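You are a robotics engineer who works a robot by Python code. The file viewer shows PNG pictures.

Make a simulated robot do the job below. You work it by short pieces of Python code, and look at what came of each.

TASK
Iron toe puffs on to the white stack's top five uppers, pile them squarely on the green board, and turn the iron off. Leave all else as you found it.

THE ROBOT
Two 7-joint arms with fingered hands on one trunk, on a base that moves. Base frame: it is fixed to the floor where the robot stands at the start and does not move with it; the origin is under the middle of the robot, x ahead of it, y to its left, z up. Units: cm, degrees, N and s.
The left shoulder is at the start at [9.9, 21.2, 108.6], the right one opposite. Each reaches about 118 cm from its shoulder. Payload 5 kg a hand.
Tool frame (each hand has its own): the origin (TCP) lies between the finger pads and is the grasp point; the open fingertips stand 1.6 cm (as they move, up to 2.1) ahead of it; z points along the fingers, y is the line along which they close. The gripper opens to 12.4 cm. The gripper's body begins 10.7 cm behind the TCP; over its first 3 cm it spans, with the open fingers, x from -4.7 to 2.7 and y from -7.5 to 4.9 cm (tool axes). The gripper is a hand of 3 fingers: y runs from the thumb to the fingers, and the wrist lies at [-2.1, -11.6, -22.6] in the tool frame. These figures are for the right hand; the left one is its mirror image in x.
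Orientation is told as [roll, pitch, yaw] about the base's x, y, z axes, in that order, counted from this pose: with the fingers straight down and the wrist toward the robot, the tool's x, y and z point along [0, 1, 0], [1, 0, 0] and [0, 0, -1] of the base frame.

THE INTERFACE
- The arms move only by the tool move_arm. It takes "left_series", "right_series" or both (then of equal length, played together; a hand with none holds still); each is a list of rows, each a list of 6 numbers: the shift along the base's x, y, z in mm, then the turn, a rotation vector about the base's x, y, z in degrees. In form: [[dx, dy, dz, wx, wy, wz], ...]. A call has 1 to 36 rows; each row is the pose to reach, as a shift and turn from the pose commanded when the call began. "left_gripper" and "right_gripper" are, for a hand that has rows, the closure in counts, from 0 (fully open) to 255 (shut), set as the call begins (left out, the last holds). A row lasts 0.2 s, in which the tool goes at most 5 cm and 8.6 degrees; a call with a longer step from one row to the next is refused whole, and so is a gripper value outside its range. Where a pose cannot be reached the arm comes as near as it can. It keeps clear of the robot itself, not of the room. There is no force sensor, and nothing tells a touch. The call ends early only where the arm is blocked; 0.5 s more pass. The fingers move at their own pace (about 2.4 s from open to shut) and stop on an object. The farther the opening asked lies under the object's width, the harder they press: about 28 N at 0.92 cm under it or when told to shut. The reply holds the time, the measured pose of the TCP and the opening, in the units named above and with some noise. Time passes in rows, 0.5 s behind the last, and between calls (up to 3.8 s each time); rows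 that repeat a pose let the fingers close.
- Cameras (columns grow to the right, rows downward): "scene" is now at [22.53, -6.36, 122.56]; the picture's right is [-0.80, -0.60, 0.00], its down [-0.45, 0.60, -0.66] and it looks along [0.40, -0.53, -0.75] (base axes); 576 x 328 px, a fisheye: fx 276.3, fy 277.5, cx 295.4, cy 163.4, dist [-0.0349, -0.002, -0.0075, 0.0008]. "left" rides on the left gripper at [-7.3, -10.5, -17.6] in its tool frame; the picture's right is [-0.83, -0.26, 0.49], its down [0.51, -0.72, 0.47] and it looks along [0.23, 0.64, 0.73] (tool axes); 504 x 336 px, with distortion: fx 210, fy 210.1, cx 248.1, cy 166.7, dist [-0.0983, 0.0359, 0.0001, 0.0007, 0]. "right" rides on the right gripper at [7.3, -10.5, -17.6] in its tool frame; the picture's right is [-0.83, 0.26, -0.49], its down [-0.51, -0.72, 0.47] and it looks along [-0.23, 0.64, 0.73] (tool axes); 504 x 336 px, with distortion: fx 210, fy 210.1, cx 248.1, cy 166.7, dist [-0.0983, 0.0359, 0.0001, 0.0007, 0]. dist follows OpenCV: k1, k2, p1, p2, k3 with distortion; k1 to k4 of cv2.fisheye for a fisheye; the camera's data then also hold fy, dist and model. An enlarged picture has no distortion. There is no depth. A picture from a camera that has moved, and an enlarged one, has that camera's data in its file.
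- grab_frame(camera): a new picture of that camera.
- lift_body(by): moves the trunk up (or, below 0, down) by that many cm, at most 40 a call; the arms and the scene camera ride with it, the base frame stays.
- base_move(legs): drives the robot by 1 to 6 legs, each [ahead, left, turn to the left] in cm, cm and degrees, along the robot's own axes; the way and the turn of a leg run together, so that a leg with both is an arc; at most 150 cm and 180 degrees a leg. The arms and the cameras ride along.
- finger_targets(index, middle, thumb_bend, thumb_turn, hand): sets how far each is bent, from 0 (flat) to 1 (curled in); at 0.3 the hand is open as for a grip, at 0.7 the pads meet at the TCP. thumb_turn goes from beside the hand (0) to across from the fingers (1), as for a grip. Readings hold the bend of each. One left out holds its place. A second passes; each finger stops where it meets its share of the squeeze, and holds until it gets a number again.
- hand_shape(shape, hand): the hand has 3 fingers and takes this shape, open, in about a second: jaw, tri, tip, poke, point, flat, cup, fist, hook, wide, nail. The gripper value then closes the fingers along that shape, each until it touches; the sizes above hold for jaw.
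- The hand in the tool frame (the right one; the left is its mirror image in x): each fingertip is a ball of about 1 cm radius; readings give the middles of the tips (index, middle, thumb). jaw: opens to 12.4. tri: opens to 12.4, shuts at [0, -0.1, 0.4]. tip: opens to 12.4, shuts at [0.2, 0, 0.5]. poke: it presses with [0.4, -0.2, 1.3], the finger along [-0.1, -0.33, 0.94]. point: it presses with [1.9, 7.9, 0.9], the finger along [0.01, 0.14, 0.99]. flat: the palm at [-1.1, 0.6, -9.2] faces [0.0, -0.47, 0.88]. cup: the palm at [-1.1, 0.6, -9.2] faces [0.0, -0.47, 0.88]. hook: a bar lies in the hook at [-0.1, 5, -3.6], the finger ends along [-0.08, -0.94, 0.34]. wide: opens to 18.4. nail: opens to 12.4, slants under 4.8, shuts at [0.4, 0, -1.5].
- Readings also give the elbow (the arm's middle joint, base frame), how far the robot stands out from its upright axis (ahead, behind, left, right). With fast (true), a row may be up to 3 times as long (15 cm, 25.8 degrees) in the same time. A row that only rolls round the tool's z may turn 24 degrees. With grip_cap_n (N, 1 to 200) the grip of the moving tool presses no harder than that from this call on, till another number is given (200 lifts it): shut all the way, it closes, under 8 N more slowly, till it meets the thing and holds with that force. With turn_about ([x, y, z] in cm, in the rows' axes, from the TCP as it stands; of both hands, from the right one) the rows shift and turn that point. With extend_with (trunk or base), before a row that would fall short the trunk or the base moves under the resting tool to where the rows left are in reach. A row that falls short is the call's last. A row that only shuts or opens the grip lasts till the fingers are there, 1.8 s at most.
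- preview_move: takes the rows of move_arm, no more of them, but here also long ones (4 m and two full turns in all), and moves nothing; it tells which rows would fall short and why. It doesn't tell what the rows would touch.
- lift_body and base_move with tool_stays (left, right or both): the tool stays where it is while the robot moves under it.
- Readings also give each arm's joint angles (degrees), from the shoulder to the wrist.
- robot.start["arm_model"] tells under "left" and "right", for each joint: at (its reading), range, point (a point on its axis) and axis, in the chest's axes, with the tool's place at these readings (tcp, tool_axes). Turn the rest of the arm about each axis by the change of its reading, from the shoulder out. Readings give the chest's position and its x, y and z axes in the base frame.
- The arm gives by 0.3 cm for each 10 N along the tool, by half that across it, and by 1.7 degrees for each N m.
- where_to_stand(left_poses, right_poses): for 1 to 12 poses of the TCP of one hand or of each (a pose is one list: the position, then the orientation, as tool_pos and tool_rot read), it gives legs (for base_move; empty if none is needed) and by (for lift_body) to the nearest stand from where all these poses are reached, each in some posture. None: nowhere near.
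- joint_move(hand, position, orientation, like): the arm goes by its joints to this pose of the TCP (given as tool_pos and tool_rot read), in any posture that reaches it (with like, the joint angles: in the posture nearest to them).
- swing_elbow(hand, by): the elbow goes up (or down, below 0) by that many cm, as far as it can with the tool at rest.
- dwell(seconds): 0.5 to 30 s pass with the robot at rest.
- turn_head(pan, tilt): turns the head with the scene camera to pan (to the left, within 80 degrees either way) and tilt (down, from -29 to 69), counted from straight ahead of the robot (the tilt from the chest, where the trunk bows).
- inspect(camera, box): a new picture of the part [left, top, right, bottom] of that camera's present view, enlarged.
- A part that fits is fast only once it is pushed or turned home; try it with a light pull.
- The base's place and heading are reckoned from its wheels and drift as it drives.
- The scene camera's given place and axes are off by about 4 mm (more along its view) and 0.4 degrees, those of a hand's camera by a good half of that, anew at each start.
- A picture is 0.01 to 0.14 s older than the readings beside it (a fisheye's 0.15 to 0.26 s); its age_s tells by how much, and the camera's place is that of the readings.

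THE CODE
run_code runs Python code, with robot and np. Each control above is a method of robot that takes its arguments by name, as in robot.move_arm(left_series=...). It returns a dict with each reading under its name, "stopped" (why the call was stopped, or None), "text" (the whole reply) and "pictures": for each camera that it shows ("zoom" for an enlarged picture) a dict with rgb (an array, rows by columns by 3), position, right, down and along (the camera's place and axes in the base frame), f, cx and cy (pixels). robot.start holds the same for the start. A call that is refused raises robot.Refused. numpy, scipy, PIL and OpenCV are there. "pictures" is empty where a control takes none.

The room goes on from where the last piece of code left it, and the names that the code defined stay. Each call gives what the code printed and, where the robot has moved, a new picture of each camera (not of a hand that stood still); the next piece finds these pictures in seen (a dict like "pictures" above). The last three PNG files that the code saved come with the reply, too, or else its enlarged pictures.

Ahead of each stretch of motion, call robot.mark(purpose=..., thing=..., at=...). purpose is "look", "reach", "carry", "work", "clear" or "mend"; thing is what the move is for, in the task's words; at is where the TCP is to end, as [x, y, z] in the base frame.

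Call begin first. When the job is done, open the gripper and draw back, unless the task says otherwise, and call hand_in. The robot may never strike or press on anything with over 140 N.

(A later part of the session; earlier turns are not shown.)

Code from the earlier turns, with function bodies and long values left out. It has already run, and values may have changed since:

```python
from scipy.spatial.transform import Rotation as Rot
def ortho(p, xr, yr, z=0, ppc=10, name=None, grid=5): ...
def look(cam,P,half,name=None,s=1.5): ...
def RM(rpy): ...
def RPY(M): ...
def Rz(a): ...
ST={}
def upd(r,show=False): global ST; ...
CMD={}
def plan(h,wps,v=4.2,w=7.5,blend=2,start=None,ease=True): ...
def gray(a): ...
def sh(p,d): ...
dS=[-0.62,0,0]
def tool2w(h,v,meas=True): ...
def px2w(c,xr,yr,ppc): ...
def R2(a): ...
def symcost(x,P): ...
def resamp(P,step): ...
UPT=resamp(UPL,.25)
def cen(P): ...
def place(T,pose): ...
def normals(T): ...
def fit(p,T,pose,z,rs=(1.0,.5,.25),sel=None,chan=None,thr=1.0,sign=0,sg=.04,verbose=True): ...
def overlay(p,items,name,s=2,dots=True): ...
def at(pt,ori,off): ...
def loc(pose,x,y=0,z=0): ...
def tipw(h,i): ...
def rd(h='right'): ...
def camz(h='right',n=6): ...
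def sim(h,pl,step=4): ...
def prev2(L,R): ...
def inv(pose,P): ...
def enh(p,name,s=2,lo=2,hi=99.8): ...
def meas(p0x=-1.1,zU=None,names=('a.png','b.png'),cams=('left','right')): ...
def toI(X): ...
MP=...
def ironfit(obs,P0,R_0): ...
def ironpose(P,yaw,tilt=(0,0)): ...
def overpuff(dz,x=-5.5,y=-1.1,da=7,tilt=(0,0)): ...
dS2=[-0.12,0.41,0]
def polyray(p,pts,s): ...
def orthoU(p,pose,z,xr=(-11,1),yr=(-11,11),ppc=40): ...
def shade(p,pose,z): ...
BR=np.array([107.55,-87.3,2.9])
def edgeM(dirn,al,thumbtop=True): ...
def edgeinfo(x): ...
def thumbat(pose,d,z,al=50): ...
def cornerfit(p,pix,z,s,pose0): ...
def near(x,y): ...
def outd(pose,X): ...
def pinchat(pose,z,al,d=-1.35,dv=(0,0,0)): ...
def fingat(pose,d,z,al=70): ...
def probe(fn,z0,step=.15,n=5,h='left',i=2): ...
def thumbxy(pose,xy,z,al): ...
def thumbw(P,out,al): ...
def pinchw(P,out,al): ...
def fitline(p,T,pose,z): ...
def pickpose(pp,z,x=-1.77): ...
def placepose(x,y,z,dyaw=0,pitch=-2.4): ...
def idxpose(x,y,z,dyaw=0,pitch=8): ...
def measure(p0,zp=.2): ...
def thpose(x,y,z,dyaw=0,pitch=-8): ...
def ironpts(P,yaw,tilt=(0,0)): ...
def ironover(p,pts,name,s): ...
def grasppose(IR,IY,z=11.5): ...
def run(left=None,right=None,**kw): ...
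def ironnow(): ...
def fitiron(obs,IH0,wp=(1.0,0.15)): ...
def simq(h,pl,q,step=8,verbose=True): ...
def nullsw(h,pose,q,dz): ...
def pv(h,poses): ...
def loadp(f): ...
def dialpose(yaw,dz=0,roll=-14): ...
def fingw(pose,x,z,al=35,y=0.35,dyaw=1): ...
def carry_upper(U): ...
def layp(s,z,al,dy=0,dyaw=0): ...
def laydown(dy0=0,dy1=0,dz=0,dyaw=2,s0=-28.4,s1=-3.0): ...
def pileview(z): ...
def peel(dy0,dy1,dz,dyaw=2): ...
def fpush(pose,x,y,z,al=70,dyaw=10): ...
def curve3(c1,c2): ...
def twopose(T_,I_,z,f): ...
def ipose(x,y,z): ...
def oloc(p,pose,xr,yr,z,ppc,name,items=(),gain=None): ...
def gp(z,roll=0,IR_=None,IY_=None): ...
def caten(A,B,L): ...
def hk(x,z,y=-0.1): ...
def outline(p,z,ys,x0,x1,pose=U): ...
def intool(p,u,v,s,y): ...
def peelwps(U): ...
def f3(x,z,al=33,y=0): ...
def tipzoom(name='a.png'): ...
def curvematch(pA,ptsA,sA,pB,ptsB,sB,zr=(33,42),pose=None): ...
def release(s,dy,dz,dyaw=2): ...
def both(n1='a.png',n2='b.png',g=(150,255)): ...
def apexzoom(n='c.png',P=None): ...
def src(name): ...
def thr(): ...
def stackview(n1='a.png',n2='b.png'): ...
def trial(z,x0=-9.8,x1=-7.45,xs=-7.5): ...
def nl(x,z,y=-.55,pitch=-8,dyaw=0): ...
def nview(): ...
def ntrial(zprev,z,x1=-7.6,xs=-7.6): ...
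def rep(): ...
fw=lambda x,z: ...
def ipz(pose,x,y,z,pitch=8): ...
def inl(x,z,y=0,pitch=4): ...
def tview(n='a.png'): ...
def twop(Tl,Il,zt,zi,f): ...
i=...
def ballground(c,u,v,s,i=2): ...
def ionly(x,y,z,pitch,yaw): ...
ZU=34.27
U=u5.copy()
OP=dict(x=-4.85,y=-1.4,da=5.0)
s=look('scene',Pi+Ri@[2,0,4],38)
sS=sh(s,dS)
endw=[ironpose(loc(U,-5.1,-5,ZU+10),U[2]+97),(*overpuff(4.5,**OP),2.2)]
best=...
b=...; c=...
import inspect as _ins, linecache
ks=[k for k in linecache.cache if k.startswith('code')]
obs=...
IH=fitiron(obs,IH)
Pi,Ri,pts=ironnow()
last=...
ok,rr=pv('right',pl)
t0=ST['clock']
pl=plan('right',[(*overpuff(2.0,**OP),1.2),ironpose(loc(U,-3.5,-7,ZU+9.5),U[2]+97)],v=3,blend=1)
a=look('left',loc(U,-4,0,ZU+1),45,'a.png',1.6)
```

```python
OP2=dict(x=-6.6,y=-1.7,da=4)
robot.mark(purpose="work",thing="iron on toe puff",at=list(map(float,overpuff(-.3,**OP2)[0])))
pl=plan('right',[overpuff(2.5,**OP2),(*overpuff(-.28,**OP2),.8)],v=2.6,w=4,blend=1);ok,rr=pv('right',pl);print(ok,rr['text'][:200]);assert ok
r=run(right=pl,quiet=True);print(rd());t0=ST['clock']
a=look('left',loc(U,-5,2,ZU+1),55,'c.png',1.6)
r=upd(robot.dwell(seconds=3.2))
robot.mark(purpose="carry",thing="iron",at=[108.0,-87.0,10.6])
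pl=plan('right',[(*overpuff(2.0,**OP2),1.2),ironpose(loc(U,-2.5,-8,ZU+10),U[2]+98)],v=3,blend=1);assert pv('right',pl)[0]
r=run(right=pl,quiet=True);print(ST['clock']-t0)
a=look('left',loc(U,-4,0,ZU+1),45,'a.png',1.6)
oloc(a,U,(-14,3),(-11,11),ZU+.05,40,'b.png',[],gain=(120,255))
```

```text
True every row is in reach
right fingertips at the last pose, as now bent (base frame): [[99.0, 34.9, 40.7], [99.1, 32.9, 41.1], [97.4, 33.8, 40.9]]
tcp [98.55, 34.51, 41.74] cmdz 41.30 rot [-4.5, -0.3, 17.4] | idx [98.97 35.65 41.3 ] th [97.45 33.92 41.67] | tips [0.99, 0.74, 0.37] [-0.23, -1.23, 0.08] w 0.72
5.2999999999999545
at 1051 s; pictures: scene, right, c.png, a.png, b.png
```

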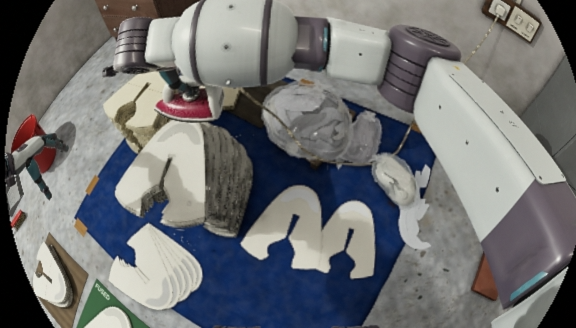

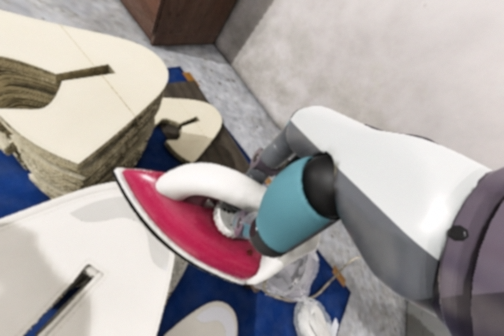

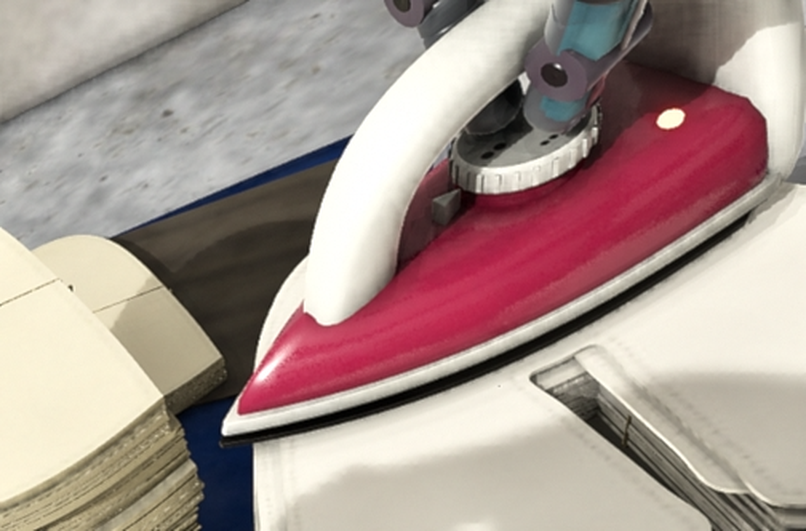

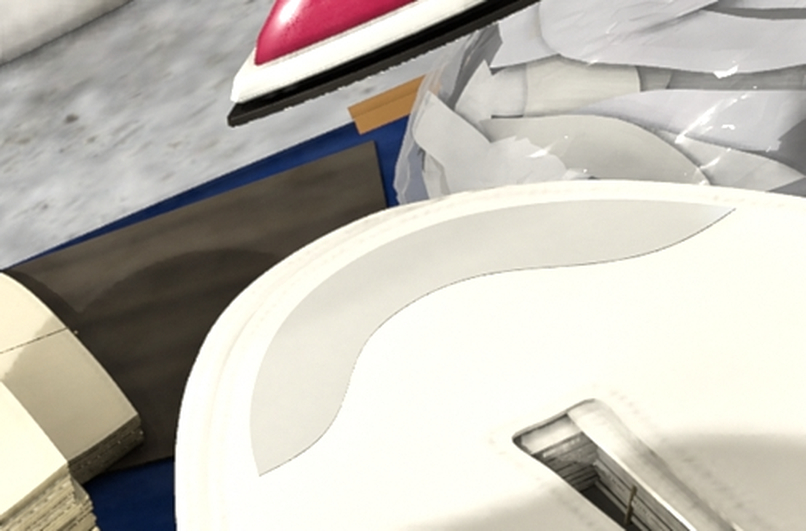

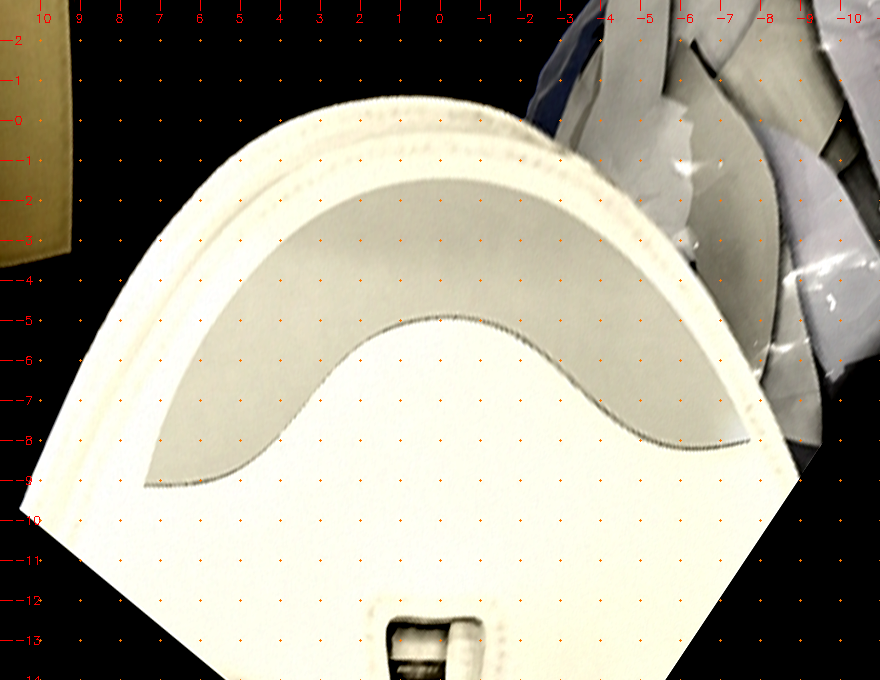

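```python
z=look('left',loc(U,-7.5,-6.5,ZU+.05),8,'a.png',1.6)
oloc(z,U,(-10,-4),(-9.5,-3.5),ZU+.05,110,'b.png',[],gain=(100,255))
Pi,Ri,pts=ironnow()
b=look('right',Pi+Ri@[3,0,3],120);ironover(b,pts,'c.png',1.6)
for k in ks:
    t=''.join(linecache.cache[k][2])
    if '[134,-48,42]' in t: last=k
i=ks.index(last)
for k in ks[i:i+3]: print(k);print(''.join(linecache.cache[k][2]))
```

```text
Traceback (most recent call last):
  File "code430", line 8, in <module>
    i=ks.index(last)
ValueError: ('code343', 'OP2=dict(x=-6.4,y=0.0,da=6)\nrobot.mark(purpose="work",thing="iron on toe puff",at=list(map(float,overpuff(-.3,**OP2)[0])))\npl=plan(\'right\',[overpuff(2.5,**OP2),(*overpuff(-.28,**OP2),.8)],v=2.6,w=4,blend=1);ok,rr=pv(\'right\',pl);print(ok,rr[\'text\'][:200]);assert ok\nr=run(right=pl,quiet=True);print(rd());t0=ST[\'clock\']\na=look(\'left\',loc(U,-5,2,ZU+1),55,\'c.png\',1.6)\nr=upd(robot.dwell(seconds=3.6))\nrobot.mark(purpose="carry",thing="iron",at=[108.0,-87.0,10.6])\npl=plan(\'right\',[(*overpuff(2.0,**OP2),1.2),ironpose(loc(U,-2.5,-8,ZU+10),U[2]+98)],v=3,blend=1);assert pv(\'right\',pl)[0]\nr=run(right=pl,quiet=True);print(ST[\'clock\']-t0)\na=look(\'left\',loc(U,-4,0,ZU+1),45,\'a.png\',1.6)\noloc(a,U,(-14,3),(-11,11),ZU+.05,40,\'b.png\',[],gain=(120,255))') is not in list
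at 1051 s; pictures: a.png, b.png, c.png
```

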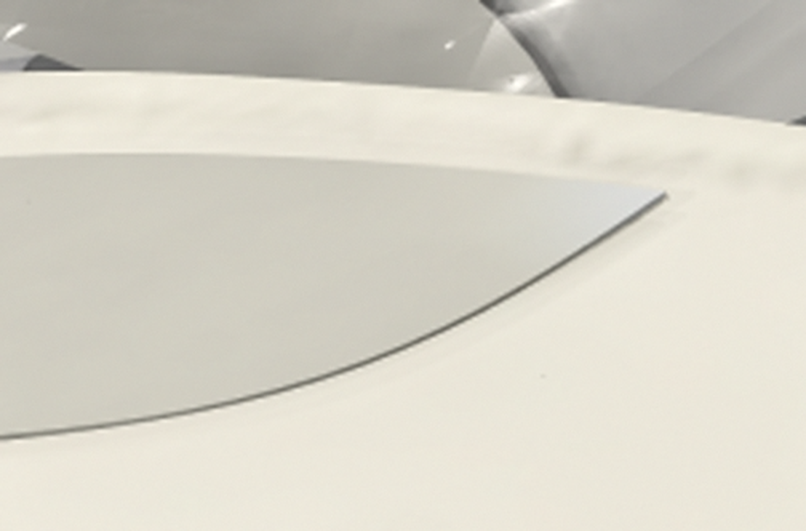

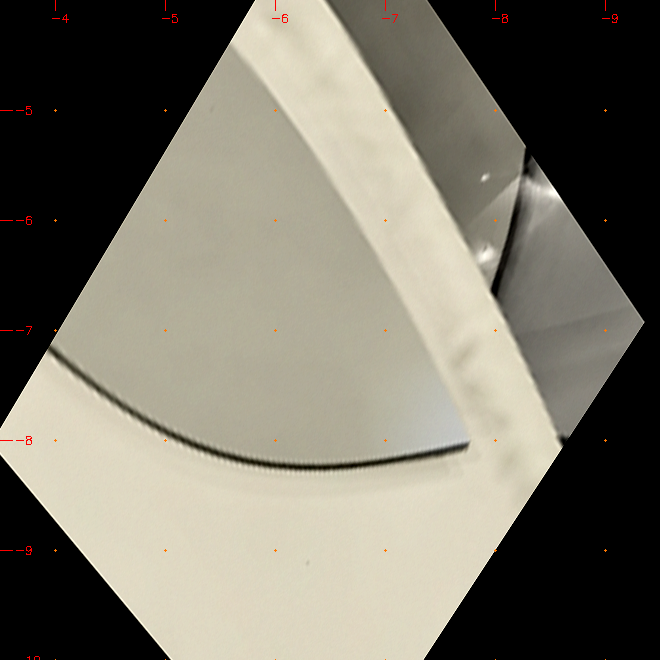

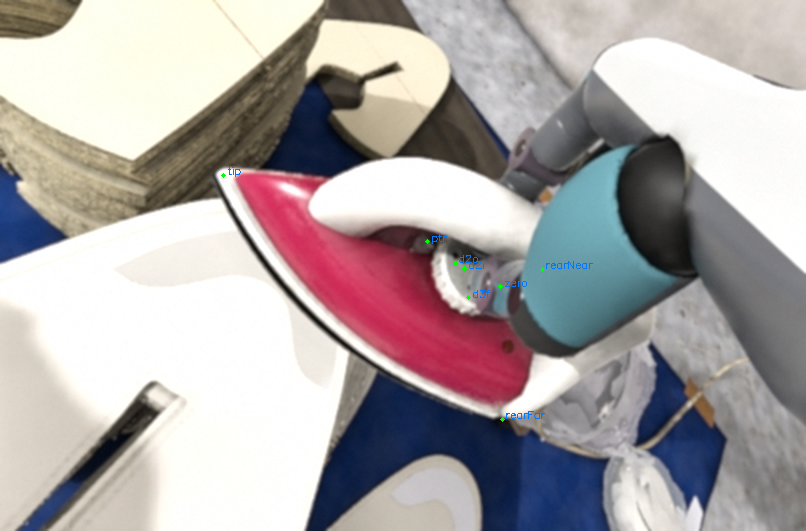

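```python
ks=[k for k in linecache.cache if k.startswith('code')]
ks.sort(key=lambda s:int(s[4:]))
c_=[k for k in ks[:-2] if '134,-48' in ''.join(linecache.cache[k][2])]
print(c_)
i=ks.index(c_[-1]) if c_ else None
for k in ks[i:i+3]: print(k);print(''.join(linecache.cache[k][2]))
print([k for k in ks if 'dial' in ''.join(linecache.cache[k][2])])
```

```text
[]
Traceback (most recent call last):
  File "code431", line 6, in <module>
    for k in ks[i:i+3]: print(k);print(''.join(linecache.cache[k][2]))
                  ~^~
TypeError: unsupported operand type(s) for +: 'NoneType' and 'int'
at 1051 s; pictures: none, as the robot has not moved
```

```python
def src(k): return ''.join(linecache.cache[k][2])
c_=[k for k in ks[:-2] if 'ironpose(BR' in src(k)]
print(c_)
i=ks.index(c_[-1])
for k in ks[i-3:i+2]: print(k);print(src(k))
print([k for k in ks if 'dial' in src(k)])
```

```text
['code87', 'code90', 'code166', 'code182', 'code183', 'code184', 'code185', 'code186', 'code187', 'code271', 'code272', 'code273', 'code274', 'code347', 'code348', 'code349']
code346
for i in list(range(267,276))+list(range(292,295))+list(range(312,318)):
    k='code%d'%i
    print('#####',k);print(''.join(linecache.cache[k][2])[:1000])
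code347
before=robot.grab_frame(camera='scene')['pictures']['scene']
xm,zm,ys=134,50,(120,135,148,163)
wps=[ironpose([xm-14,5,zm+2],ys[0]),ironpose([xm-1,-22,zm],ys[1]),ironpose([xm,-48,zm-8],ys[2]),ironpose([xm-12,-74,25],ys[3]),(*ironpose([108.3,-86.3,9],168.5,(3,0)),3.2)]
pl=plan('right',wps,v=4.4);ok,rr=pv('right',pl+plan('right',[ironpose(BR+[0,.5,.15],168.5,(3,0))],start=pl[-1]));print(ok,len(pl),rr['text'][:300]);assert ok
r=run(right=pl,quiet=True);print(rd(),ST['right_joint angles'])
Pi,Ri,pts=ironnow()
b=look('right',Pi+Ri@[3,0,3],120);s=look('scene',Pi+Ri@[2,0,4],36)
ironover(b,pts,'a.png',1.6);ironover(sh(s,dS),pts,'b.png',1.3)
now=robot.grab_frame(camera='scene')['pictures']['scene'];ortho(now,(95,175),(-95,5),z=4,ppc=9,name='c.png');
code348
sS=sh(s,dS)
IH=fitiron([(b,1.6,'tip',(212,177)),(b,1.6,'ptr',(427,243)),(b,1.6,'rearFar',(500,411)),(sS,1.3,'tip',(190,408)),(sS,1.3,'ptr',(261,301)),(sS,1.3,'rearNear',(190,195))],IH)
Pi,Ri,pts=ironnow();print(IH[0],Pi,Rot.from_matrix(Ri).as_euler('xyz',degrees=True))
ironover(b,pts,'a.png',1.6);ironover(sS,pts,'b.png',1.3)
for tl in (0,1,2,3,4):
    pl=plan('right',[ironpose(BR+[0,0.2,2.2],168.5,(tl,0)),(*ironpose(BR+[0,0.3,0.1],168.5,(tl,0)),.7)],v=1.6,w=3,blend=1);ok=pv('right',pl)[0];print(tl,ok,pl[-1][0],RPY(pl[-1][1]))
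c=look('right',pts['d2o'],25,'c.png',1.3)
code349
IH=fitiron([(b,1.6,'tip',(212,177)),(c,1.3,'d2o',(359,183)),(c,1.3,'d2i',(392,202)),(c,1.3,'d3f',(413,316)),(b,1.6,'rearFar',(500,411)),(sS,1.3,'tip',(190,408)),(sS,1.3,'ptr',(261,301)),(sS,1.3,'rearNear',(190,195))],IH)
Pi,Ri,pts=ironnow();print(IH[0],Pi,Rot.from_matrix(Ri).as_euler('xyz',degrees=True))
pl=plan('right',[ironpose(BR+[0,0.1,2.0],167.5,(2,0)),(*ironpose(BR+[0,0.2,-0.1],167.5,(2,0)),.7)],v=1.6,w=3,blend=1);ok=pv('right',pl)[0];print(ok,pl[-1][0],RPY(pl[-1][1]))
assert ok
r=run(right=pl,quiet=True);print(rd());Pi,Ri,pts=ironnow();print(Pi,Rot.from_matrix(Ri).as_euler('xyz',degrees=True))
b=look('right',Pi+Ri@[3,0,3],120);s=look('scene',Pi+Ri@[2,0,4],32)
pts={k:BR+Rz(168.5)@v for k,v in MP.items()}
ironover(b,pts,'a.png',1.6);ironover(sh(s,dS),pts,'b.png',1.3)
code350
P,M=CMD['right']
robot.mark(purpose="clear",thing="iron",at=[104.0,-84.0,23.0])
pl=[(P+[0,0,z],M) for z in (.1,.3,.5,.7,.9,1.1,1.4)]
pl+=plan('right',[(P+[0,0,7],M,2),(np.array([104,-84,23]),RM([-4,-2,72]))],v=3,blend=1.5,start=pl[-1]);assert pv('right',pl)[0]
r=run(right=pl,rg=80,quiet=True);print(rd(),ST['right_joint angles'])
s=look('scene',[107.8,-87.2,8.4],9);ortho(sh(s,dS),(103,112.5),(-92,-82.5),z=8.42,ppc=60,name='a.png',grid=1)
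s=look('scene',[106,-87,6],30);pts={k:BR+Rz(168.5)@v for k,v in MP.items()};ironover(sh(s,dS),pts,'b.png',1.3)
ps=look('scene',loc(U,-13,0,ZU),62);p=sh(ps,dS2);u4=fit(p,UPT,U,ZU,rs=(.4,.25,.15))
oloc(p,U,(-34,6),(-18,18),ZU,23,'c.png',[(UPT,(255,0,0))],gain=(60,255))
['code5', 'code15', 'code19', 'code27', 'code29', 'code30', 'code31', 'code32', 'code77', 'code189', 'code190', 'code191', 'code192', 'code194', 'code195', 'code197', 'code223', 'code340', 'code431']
at 1051 s; pictures: none, as the robot has not moved
```

```python
before=robot.grab_frame(camera='scene')['pictures']['scene']
xm,zm,ys=134,50,(120,135,148,163)
wps=[ironpose([xm-14,5,zm+2],ys[0]),ironpose([xm-1,-22,zm],ys[1]),ironpose([xm,-48,zm-8],ys[2]),ironpose([xm-12,-74,25],ys[3]),(*ironpose([108.3,-86.3,9],168.5,(3,0)),3.2)]
pl=plan('right',wps,v=4.4);ok,rr=pv('right',pl+plan('right',[ironpose(BR+[0,.2,-.1],167.5,(2,0))],start=pl[-1]));print(ok,len(pl),rr['text'][:300]);assert ok
r=run(right=pl,quiet=True);print(rd(),ST['right_joint angles'])
Pi,Ri,pts=ironnow()
b=look('right',Pi+Ri@[3,0,3],120);s=look('scene',Pi+Ri@[2,0,4],36)
ironover(b,pts,'a.png',1.6);ironover(sh(s,dS),pts,'b.png',1.3)
c=look('right',pts['d2o'],25,'c.png',1.3)
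```

```text
True 37 every row is in reach
right fingertips at the last pose, as now bent (base frame): [[107.1, -85.3, 9.3], [109.4, -86.5, 9.9], [107.5, -87.3, 9.7]]
tcp [108.53, -85.4, 15.94] cmdz 16.27 rot [-5.1, 3.5, 79.3] | idx [107.89 -84.65  15.5 ] th [108.29 -86.41  15.87] | tips [0.8, 0.64, 0.33] [0.06, -1.03, 0.13] w 0.69 [21.4, 51.7, 23.5, 53.8, 100.2, -73.0, -118.5]
at 1063 s; pictures: scene, right, a.png, b.png, c.png
```

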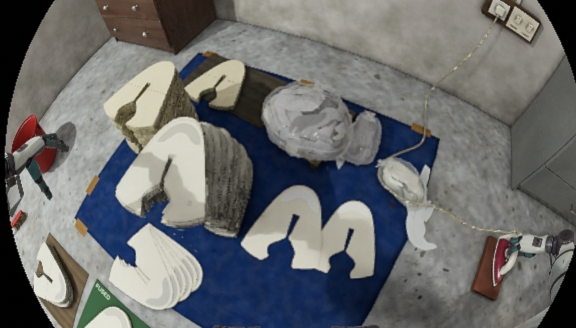

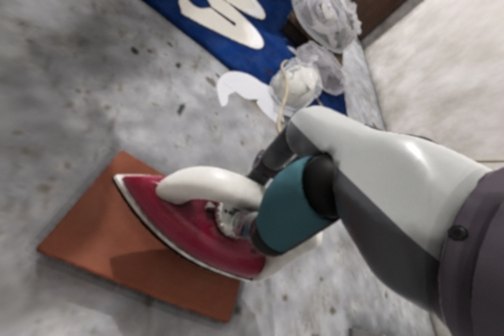

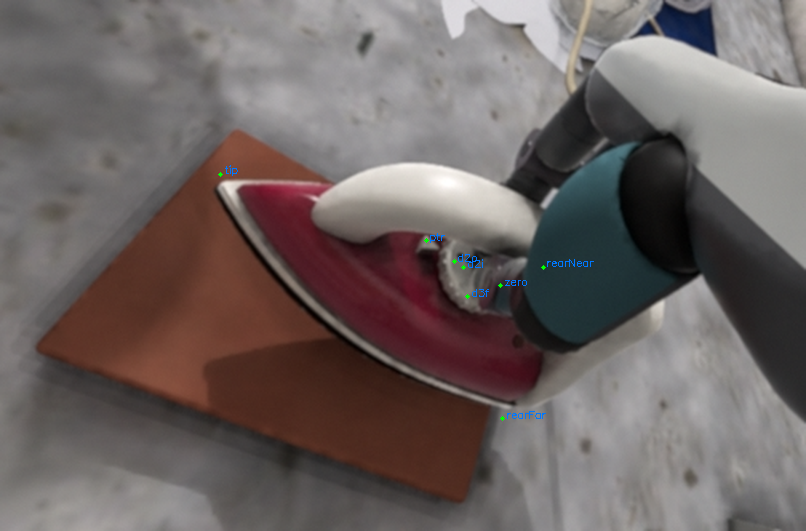

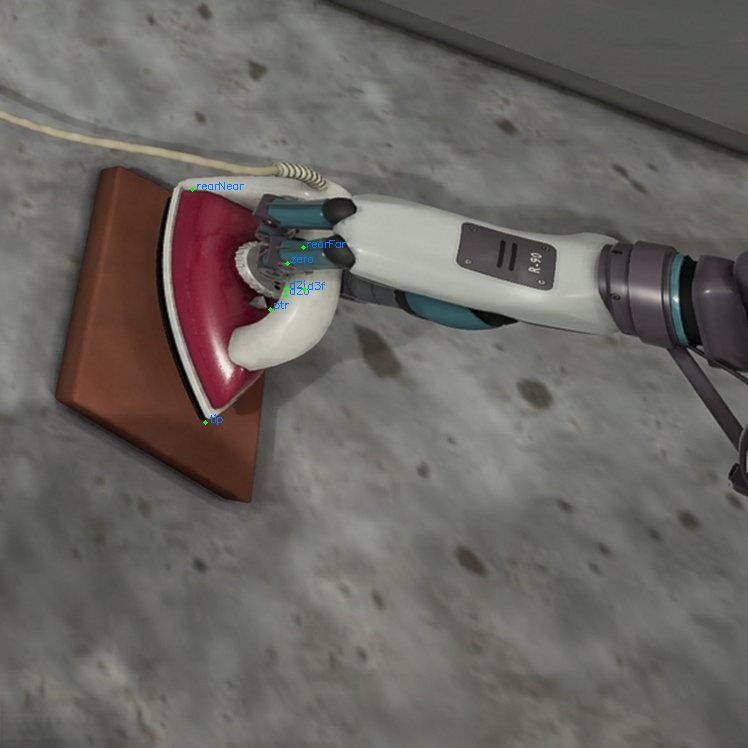

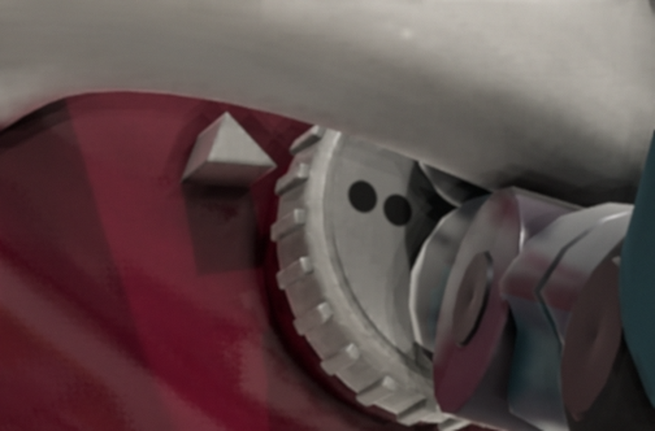

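```python
sS=sh(s,dS)
obs=[(b,1.6,'tip',(217,187)),(c,1.3,'d2o',(362,196)),(c,1.3,'d2i',(398,211)),(b,1.6,'rearFar',(514,405)),(sS,1.3,'tip',(207,419)),(sS,1.3,'ptr',(259,301)),(sS,1.3,'rearNear',(183,187))]
IH=fitiron(obs,IH);IH=fitiron(obs,IH)
Pi,Ri,pts=ironnow();print(IH[0],Pi,Rot.from_matrix(Ri).as_euler('xyz',degrees=True))
for tl in (1,2,3,4,5):
    pl=plan('right',[ironpose(BR+[0,0.1,2.0],167.5,(tl,0)),(*ironpose(BR+[0,0.2,-0.1],167.5,(tl,0)),.7)],v=1.6,w=3,blend=1);ok=pv('right',pl)[0];print(tl,ok,pl[-1][0],RPY(pl[-1][1]))
    if ok and tl>=2: break
assert ok
r=run(right=pl,quiet=True);print(rd());Pi,Ri,pts=ironnow();print(Pi,Rot.from_matrix(Ri).as_euler('xyz',degrees=True))
b=look('right',Pi+Ri@[3,0,3],120);s=look('scene',Pi+Ri@[2,0,4],32)
pts={k:BR+Rz(168.5)@v for k,v in MP.items()}
ironover(b,pts,'a.png',1.6);ironover(sh(s,dS),pts,'b.png',1.3)
```

```text
dx [-0.38  0.07  0.28  6.32 -0.81 -2.44] res [ 0.31 -0.02 -0.01 -0.07  0.03  0.01  0.05  0.6  -0.04  0.14  0.08  0.14 -0.17 -0.07]
dx [-0.   -0.02  0.    0.27 -0.01  0.05] res [ 0.32 -0.01 -0.01 -0.08  0.03  0.    0.05  0.63 -0.04  0.13  0.06  0.13 -0.15 -0.06]
[ 0.63 -0.4   7.53] [108.41 -86.26   8.42] [  9.58   0.73 170.24]
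1 True [107.56 -87.37  10.37] [-4.24 -5.07 76.6 ]
2 True [107.59 -87.25  10.37] [-4.25 -4.07 76.6 ]
tcp [107.5, -87.22, 10.49] cmdz 10.37 rot [-3.8, -3.5, 76.3] | idx [106.9  -86.39  10.15] th [107.21 -88.2   10.29] | tips [0.8, 0.64, 0.33] [0.06, -1.03, 0.13] w 0.71
[107.39 -87.13   2.92] [  2.56  -0.46 167.22]
at 1065 s; pictures: scene, right, a.png, b.png
```

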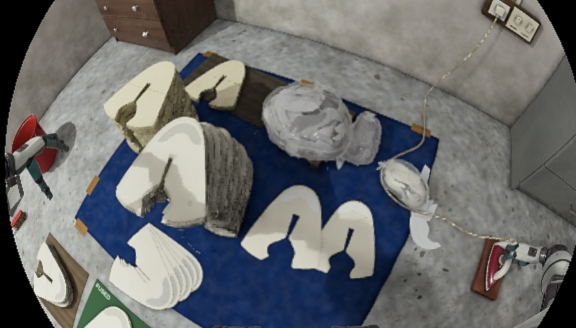

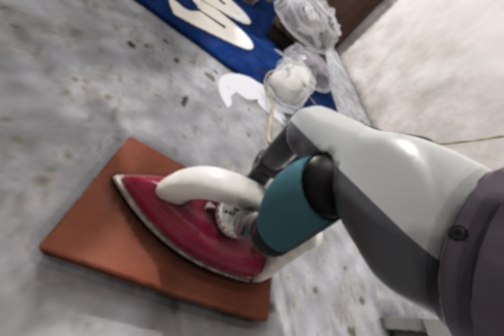

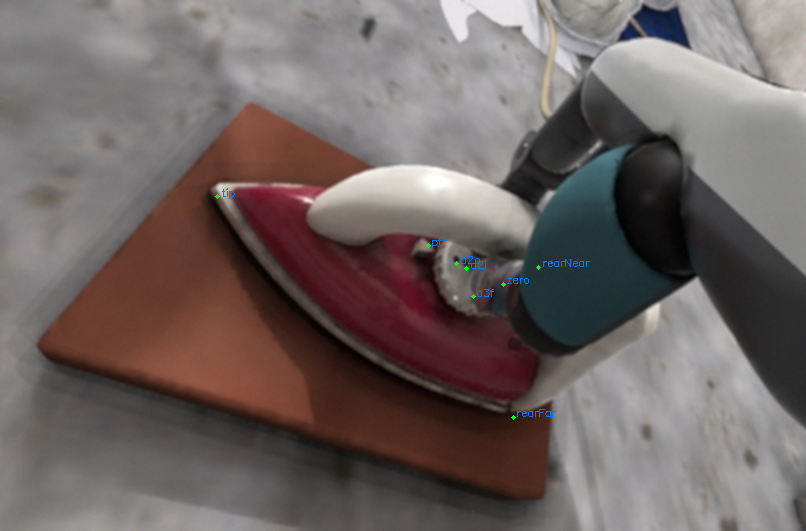

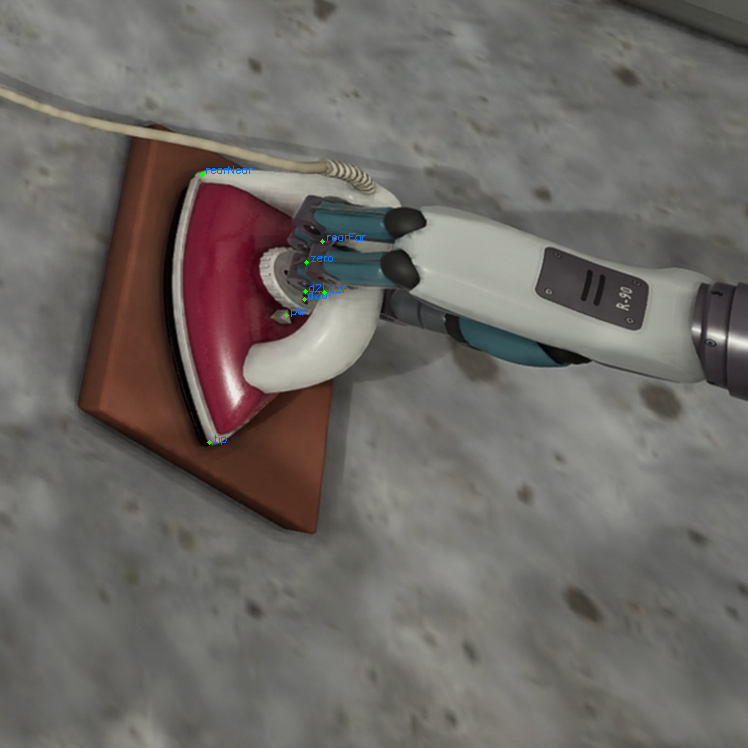

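```python
P,M=CMD['right']
robot.mark(purpose="clear",thing="iron",at=[104.0,-84.0,23.0])
pl=[(P+[0,0,z],M) for z in (.1,.3,.5,.7,.9,1.1,1.4)]
pl+=plan('right',[(P+[0,0,7],M,2),(np.array([104,-84,23]),RM([-4,-2,72]))],v=3,blend=1.5,start=pl[-1]);assert pv('right',pl)[0]
r=run(right=pl,rg=80,quiet=True);print(rd(),ST['right_joint angles'])
s=look('scene',[107.8,-87.2,8.4],9);ortho(sh(s,dS),(103,112.5),(-92,-82.5),z=8.42,ppc=60,name='a.png',grid=1)
now=robot.grab_frame(camera='scene')['pictures']['scene'];ortho(now,(95,175),(-95,5),z=4,ppc=9,name='b.png');
ps=look('scene',loc(U,-13,0,ZU),62);p=sh(ps,dS2);u5b=fit(p,UPT,U,ZU,rs=(.4,.25,.15));print(u5b)
oloc(p,U,(-34,6),(-18,18),ZU,23,'c.png',[(UPT,(255,0,0))],gain=(60,255))
ks=sorted([k for k in linecache.cache if k.startswith('code')],key=lambda s:int(s[4:]))
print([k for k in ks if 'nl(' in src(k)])
```

```text
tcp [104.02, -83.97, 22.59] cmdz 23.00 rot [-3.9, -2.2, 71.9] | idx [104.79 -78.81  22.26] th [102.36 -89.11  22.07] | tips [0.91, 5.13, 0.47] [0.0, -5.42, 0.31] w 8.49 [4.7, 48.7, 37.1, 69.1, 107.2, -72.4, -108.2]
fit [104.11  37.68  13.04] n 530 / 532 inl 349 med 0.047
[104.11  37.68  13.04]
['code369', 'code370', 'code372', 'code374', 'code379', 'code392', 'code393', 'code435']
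at 1069 s; pictures: scene, right, a.png, b.png, c.png
```

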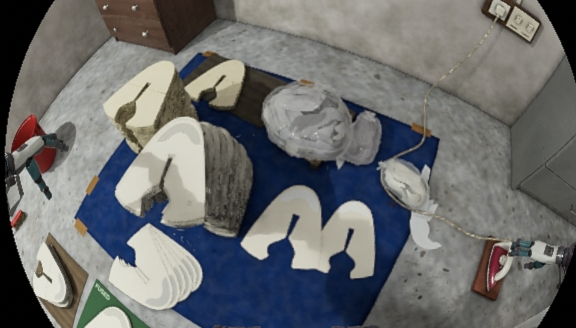

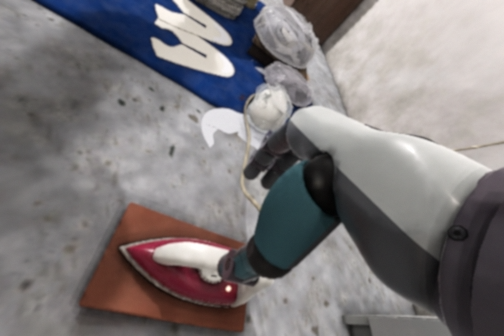

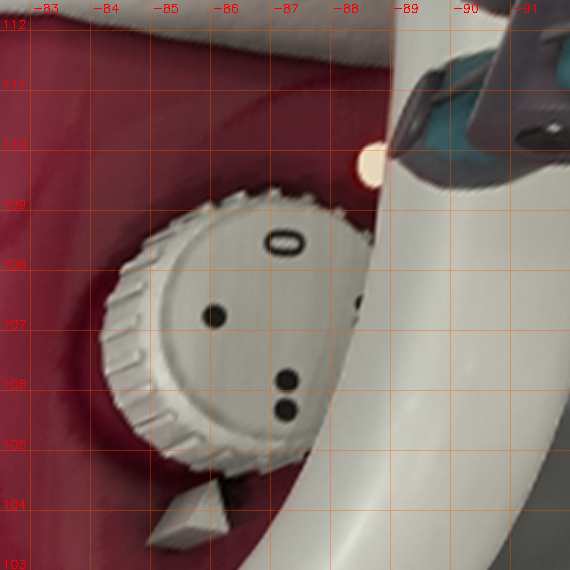

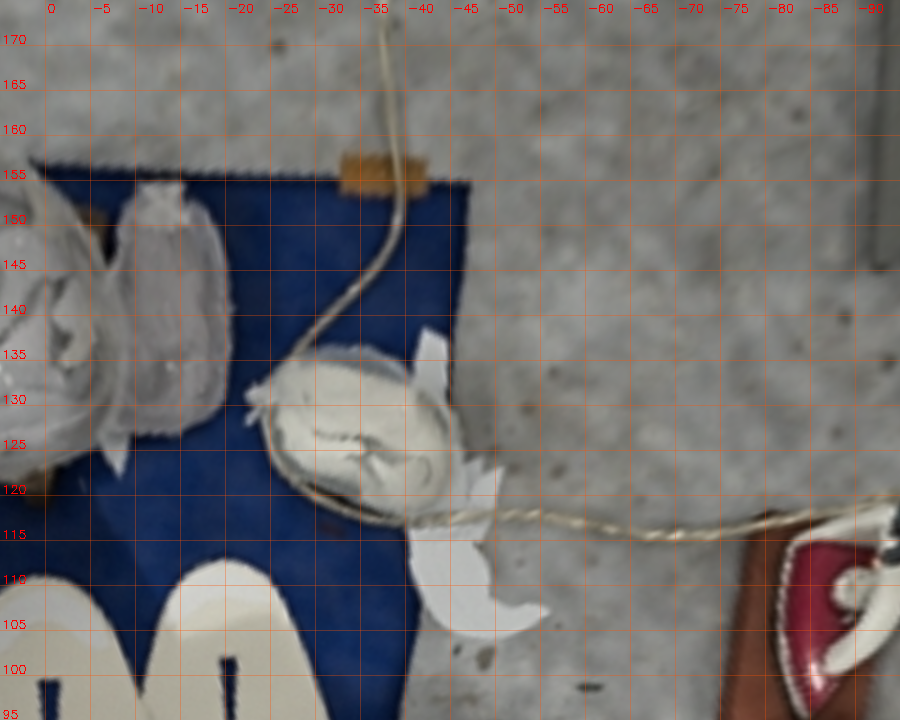

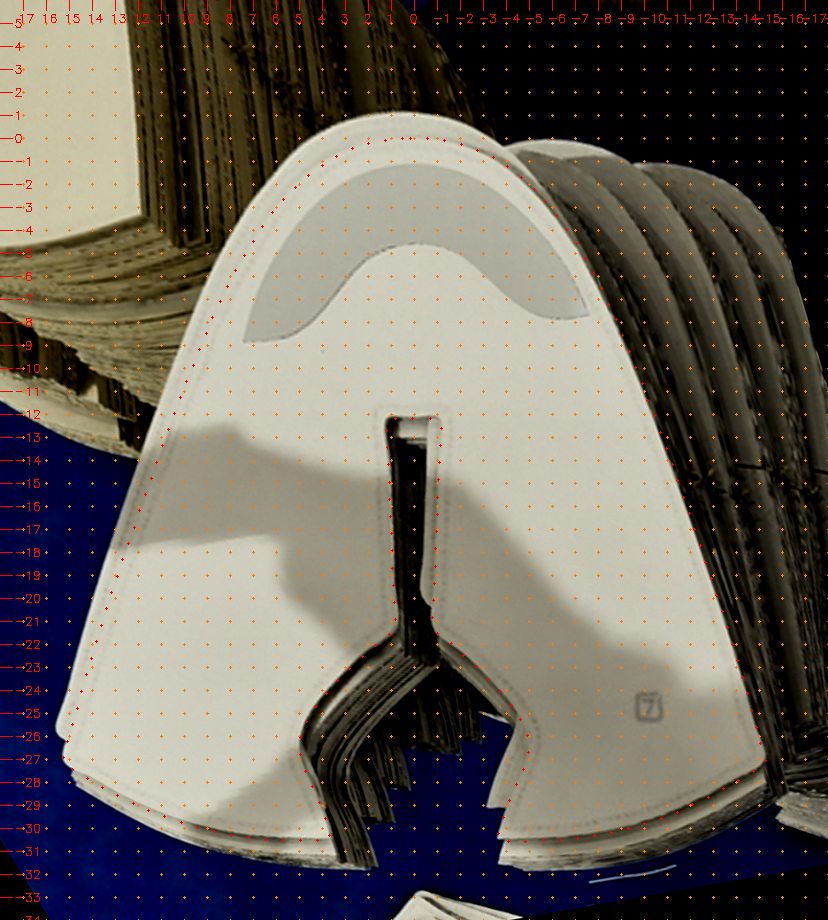

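```python
Y=-.38
robot.mark(purpose="reach",thing="fifth upper",at=list(map(float,nl(-13.6,34.87,y=Y,pitch=-6)[0])))
pl=plan('left',[nl(-14.5,43,y=Y,pitch=-2,dyaw=0)],v=4.0,blend=1.5)
pl2=plan('left',[nl(-13.8,38.5,y=Y,pitch=-6),(*nl(-13.7,35.7,y=Y,pitch=-6),.8),(*nl(-13.6,34.87,y=Y,pitch=-6),.3)],v=1.4,w=4,blend=1.2,start=pl[-1])
pl3=plan('left',[nl(-11.4,34.87,y=Y,pitch=-6)],v=.3,blend=1,start=pl2[-1])
ok,rr=pv('left',pl+pl2+pl3);print(ok,rr['text'][:300]);simq('left',pl+pl2+pl3,np.array(ST['left_joint angles']),6);assert ok
r=run(left=pl,quiet=True)
r=upd(robot.hand_shape(shape='nail',hand='left'))
r=run(left=pl2,lg=182,grip_cap_n=8,quiet=True);print(rd('left'));thr()
t=look('scene',loc(U,-12.5,0,ZU+.5),9,'a.png',1.3)
c=look('left',tipw('left',2),40,'c.png',1.5)
ps=look('scene',loc(U,-13,0,ZU),60);p0=sh(ps,dS2)
oloc(p0,U,(-32,7),(-18,18),ZU,24,'b.png',[],gain=(60,255))
```

```text
True every row is in reach
left fingertips at the last pose, as now bent (base frame): [[103.1, 36.4, 33.9], [102.7, 38.8, 33.8], [89.0, 34.1, 32.6]]
   0 [104. 111. -86. 115.  86. -24.   4.] 0.01 [21.52 40.1  93.63]
   6 [108.  92. -89. 124.  44. -35.  47.] 0.0 [32.37 46.69 85.48]
   12 [105.  78. -90. 122.  29. -41.  62.] 0.0 [42.2  48.82 79.28]
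   18 [100.  75. -90. 118.  17. -37.  70.] 0.01 [43.65 48.58 76.72]
   24 [100.  74. -90. 116.  17. -37.  70.] 0.0 [44.4  48.55 76.17]
   30 [101.  73. -90. 115.  18. -37.  69.] 0.0 [45.52 48.57 75.77]
tcp [93.95, 35.09, 33.56] cmdz 33.56 rot [0.1, -6.1, 12.6] | idx [96.43 35.24 35.3 ] th [91.07 34.1  34.88] | tips [-0.39, 2.62, -1.47] [-0.34, -2.87, -1.63] w 3.53
1075.2 [-13.46  -0.45] 34.87520044391307 [-0.34, -2.87, -1.63] [0.7, 0.93, 0.5, 1.0] 33.56 33.56
at 1075 s; pictures: scene, left, a.png, c.png, b.png
```

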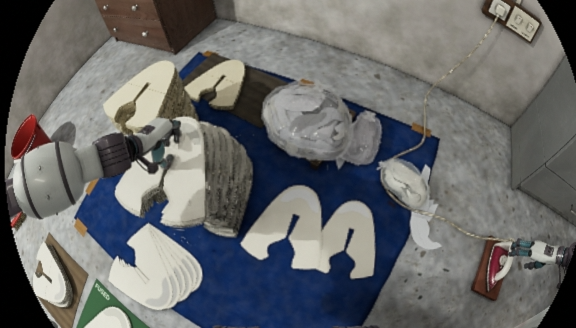

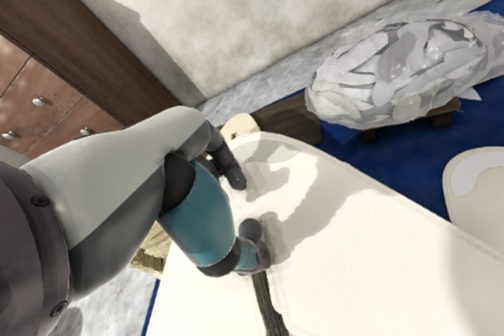

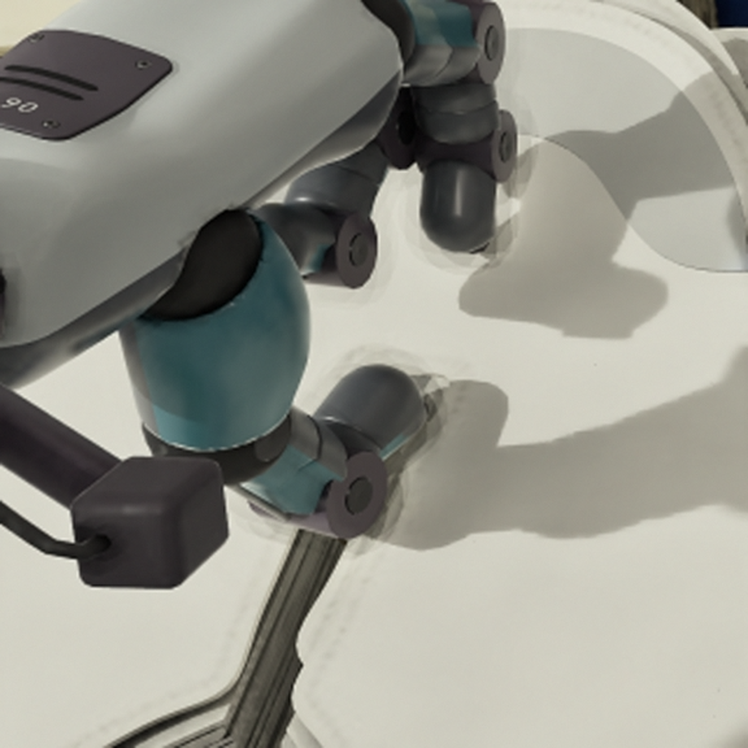

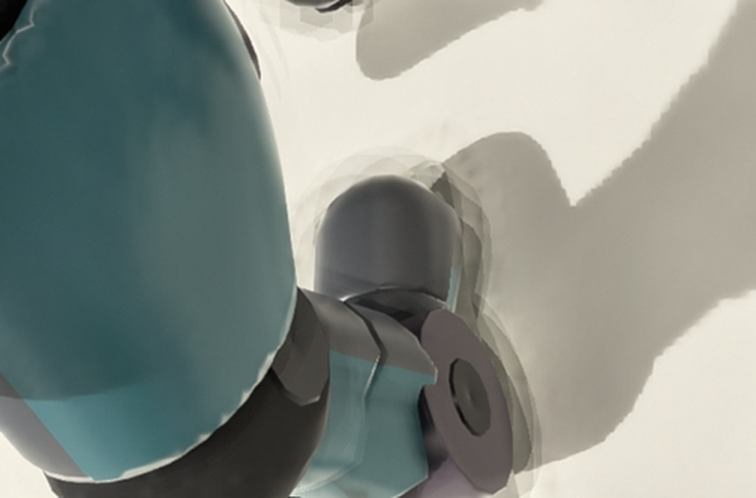

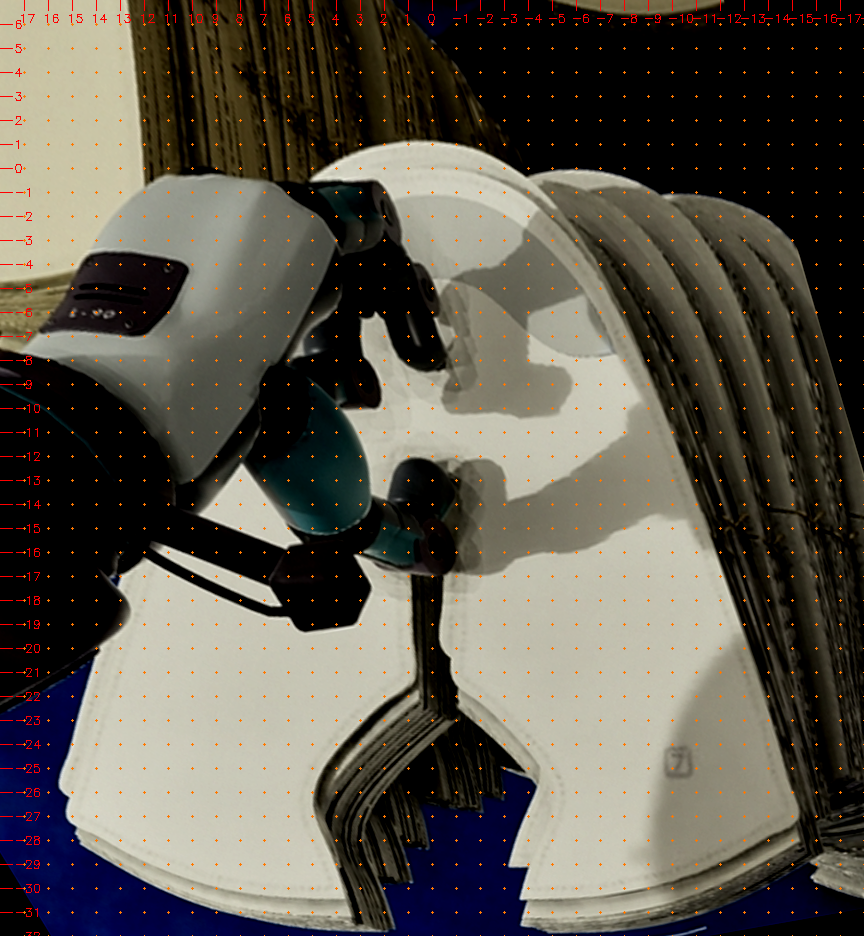

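```python
robot.mark(purpose="work",thing="fifth upper",at=list(map(float,nl(-9.05,34.87,y=Y,pitch=-6)[0])))
r=run(left=pl3,quiet=True);thr()
t=look('scene',loc(U,-11,0,ZU+.5),9,'a.png',1.3)
c=look('left',loc(U,-2,0,ZU),50,'c.png',1.5)
ps=look('scene',loc(U,-13,0,ZU),60);p1=sh(ps,dS2)
oloc(p1,U,(-32,7),(-18,18),ZU,24,'b.png',[],gain=(60,255))
```

```text
1077.2 [-11.22  -0.34] 35.01439789701791 [-0.29, -2.78, -1.71] [0.7, 0.93, 0.5, 1.0] 33.61 33.56
at 1077 s; pictures: scene, left, a.png, c.png, b.png
```

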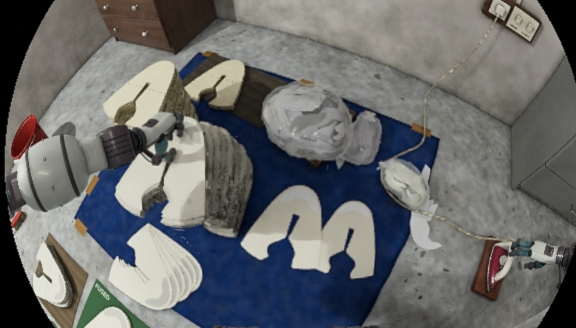

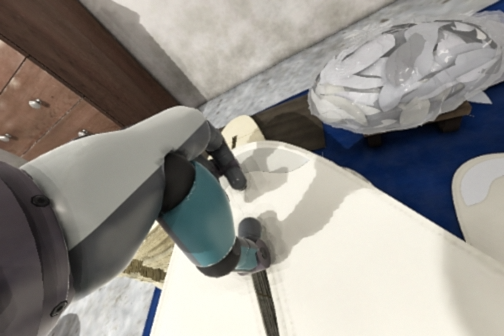

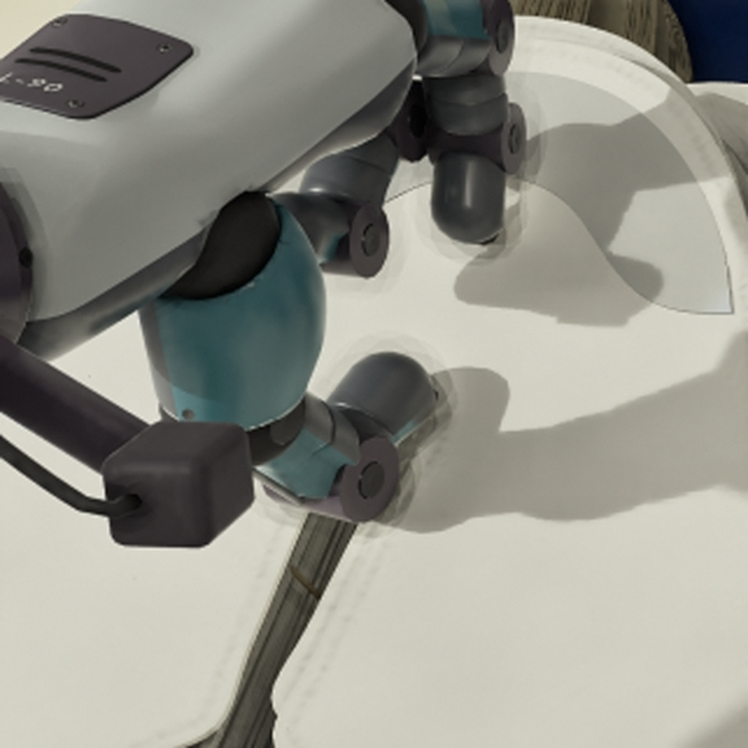

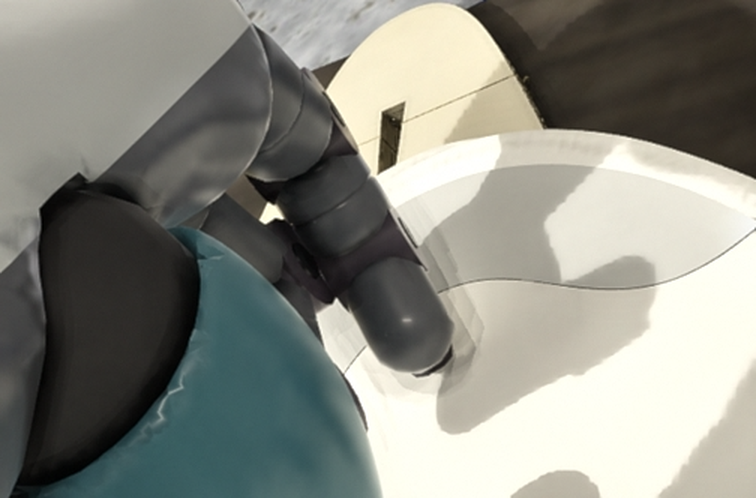

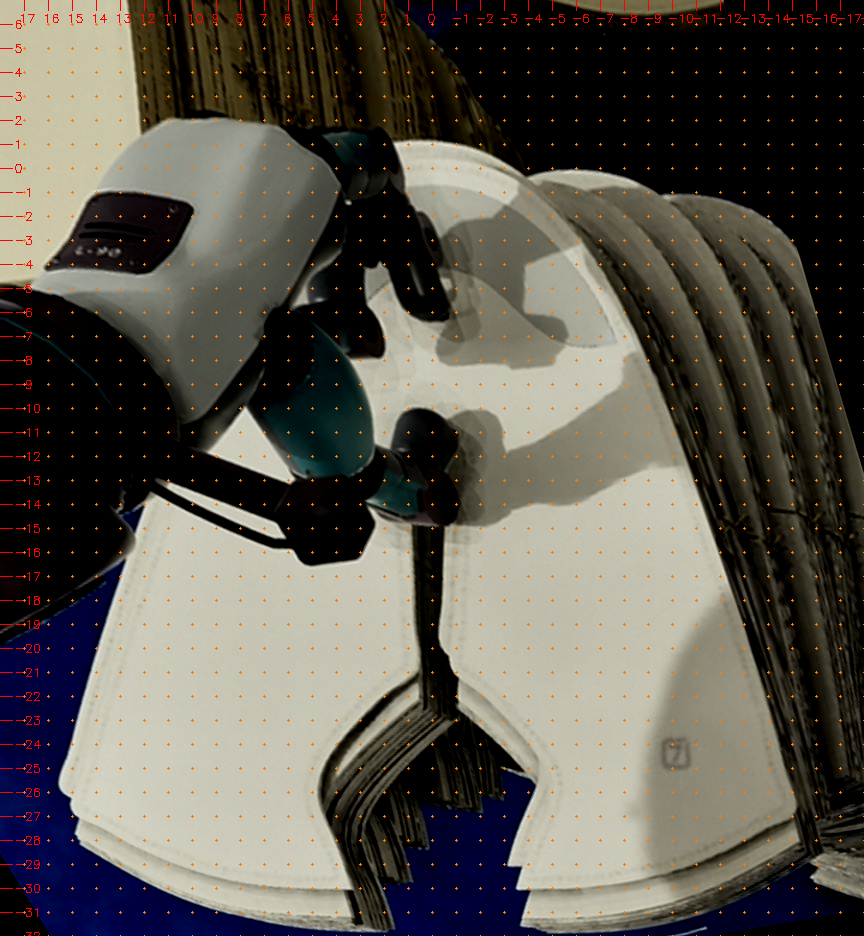

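```python
t1=sh(look('scene',loc(U,-11.3,-.5,ZU+.3),3.5,'a.png',1.3),dS2)
oloc(t1,U,(-14.5,-8.5),(-3.5,2.5),ZU,110,'b.png',gain=(30,220))
c=look('left',tipw('left',2),22,'c.png',1.5)
print(inv(U,np.array(t1['position'])[None]),t1['position'], inv(U,np.array(c['position'])[None]),c['position'])
```

```text
[[-41.6  -40.41]] [ 72.4  -11.07  96.73] [[-20.78  -7.45]] [85.47 25.66 49.98]
at 1077 s; pictures: a.png, b.png, c.png
```

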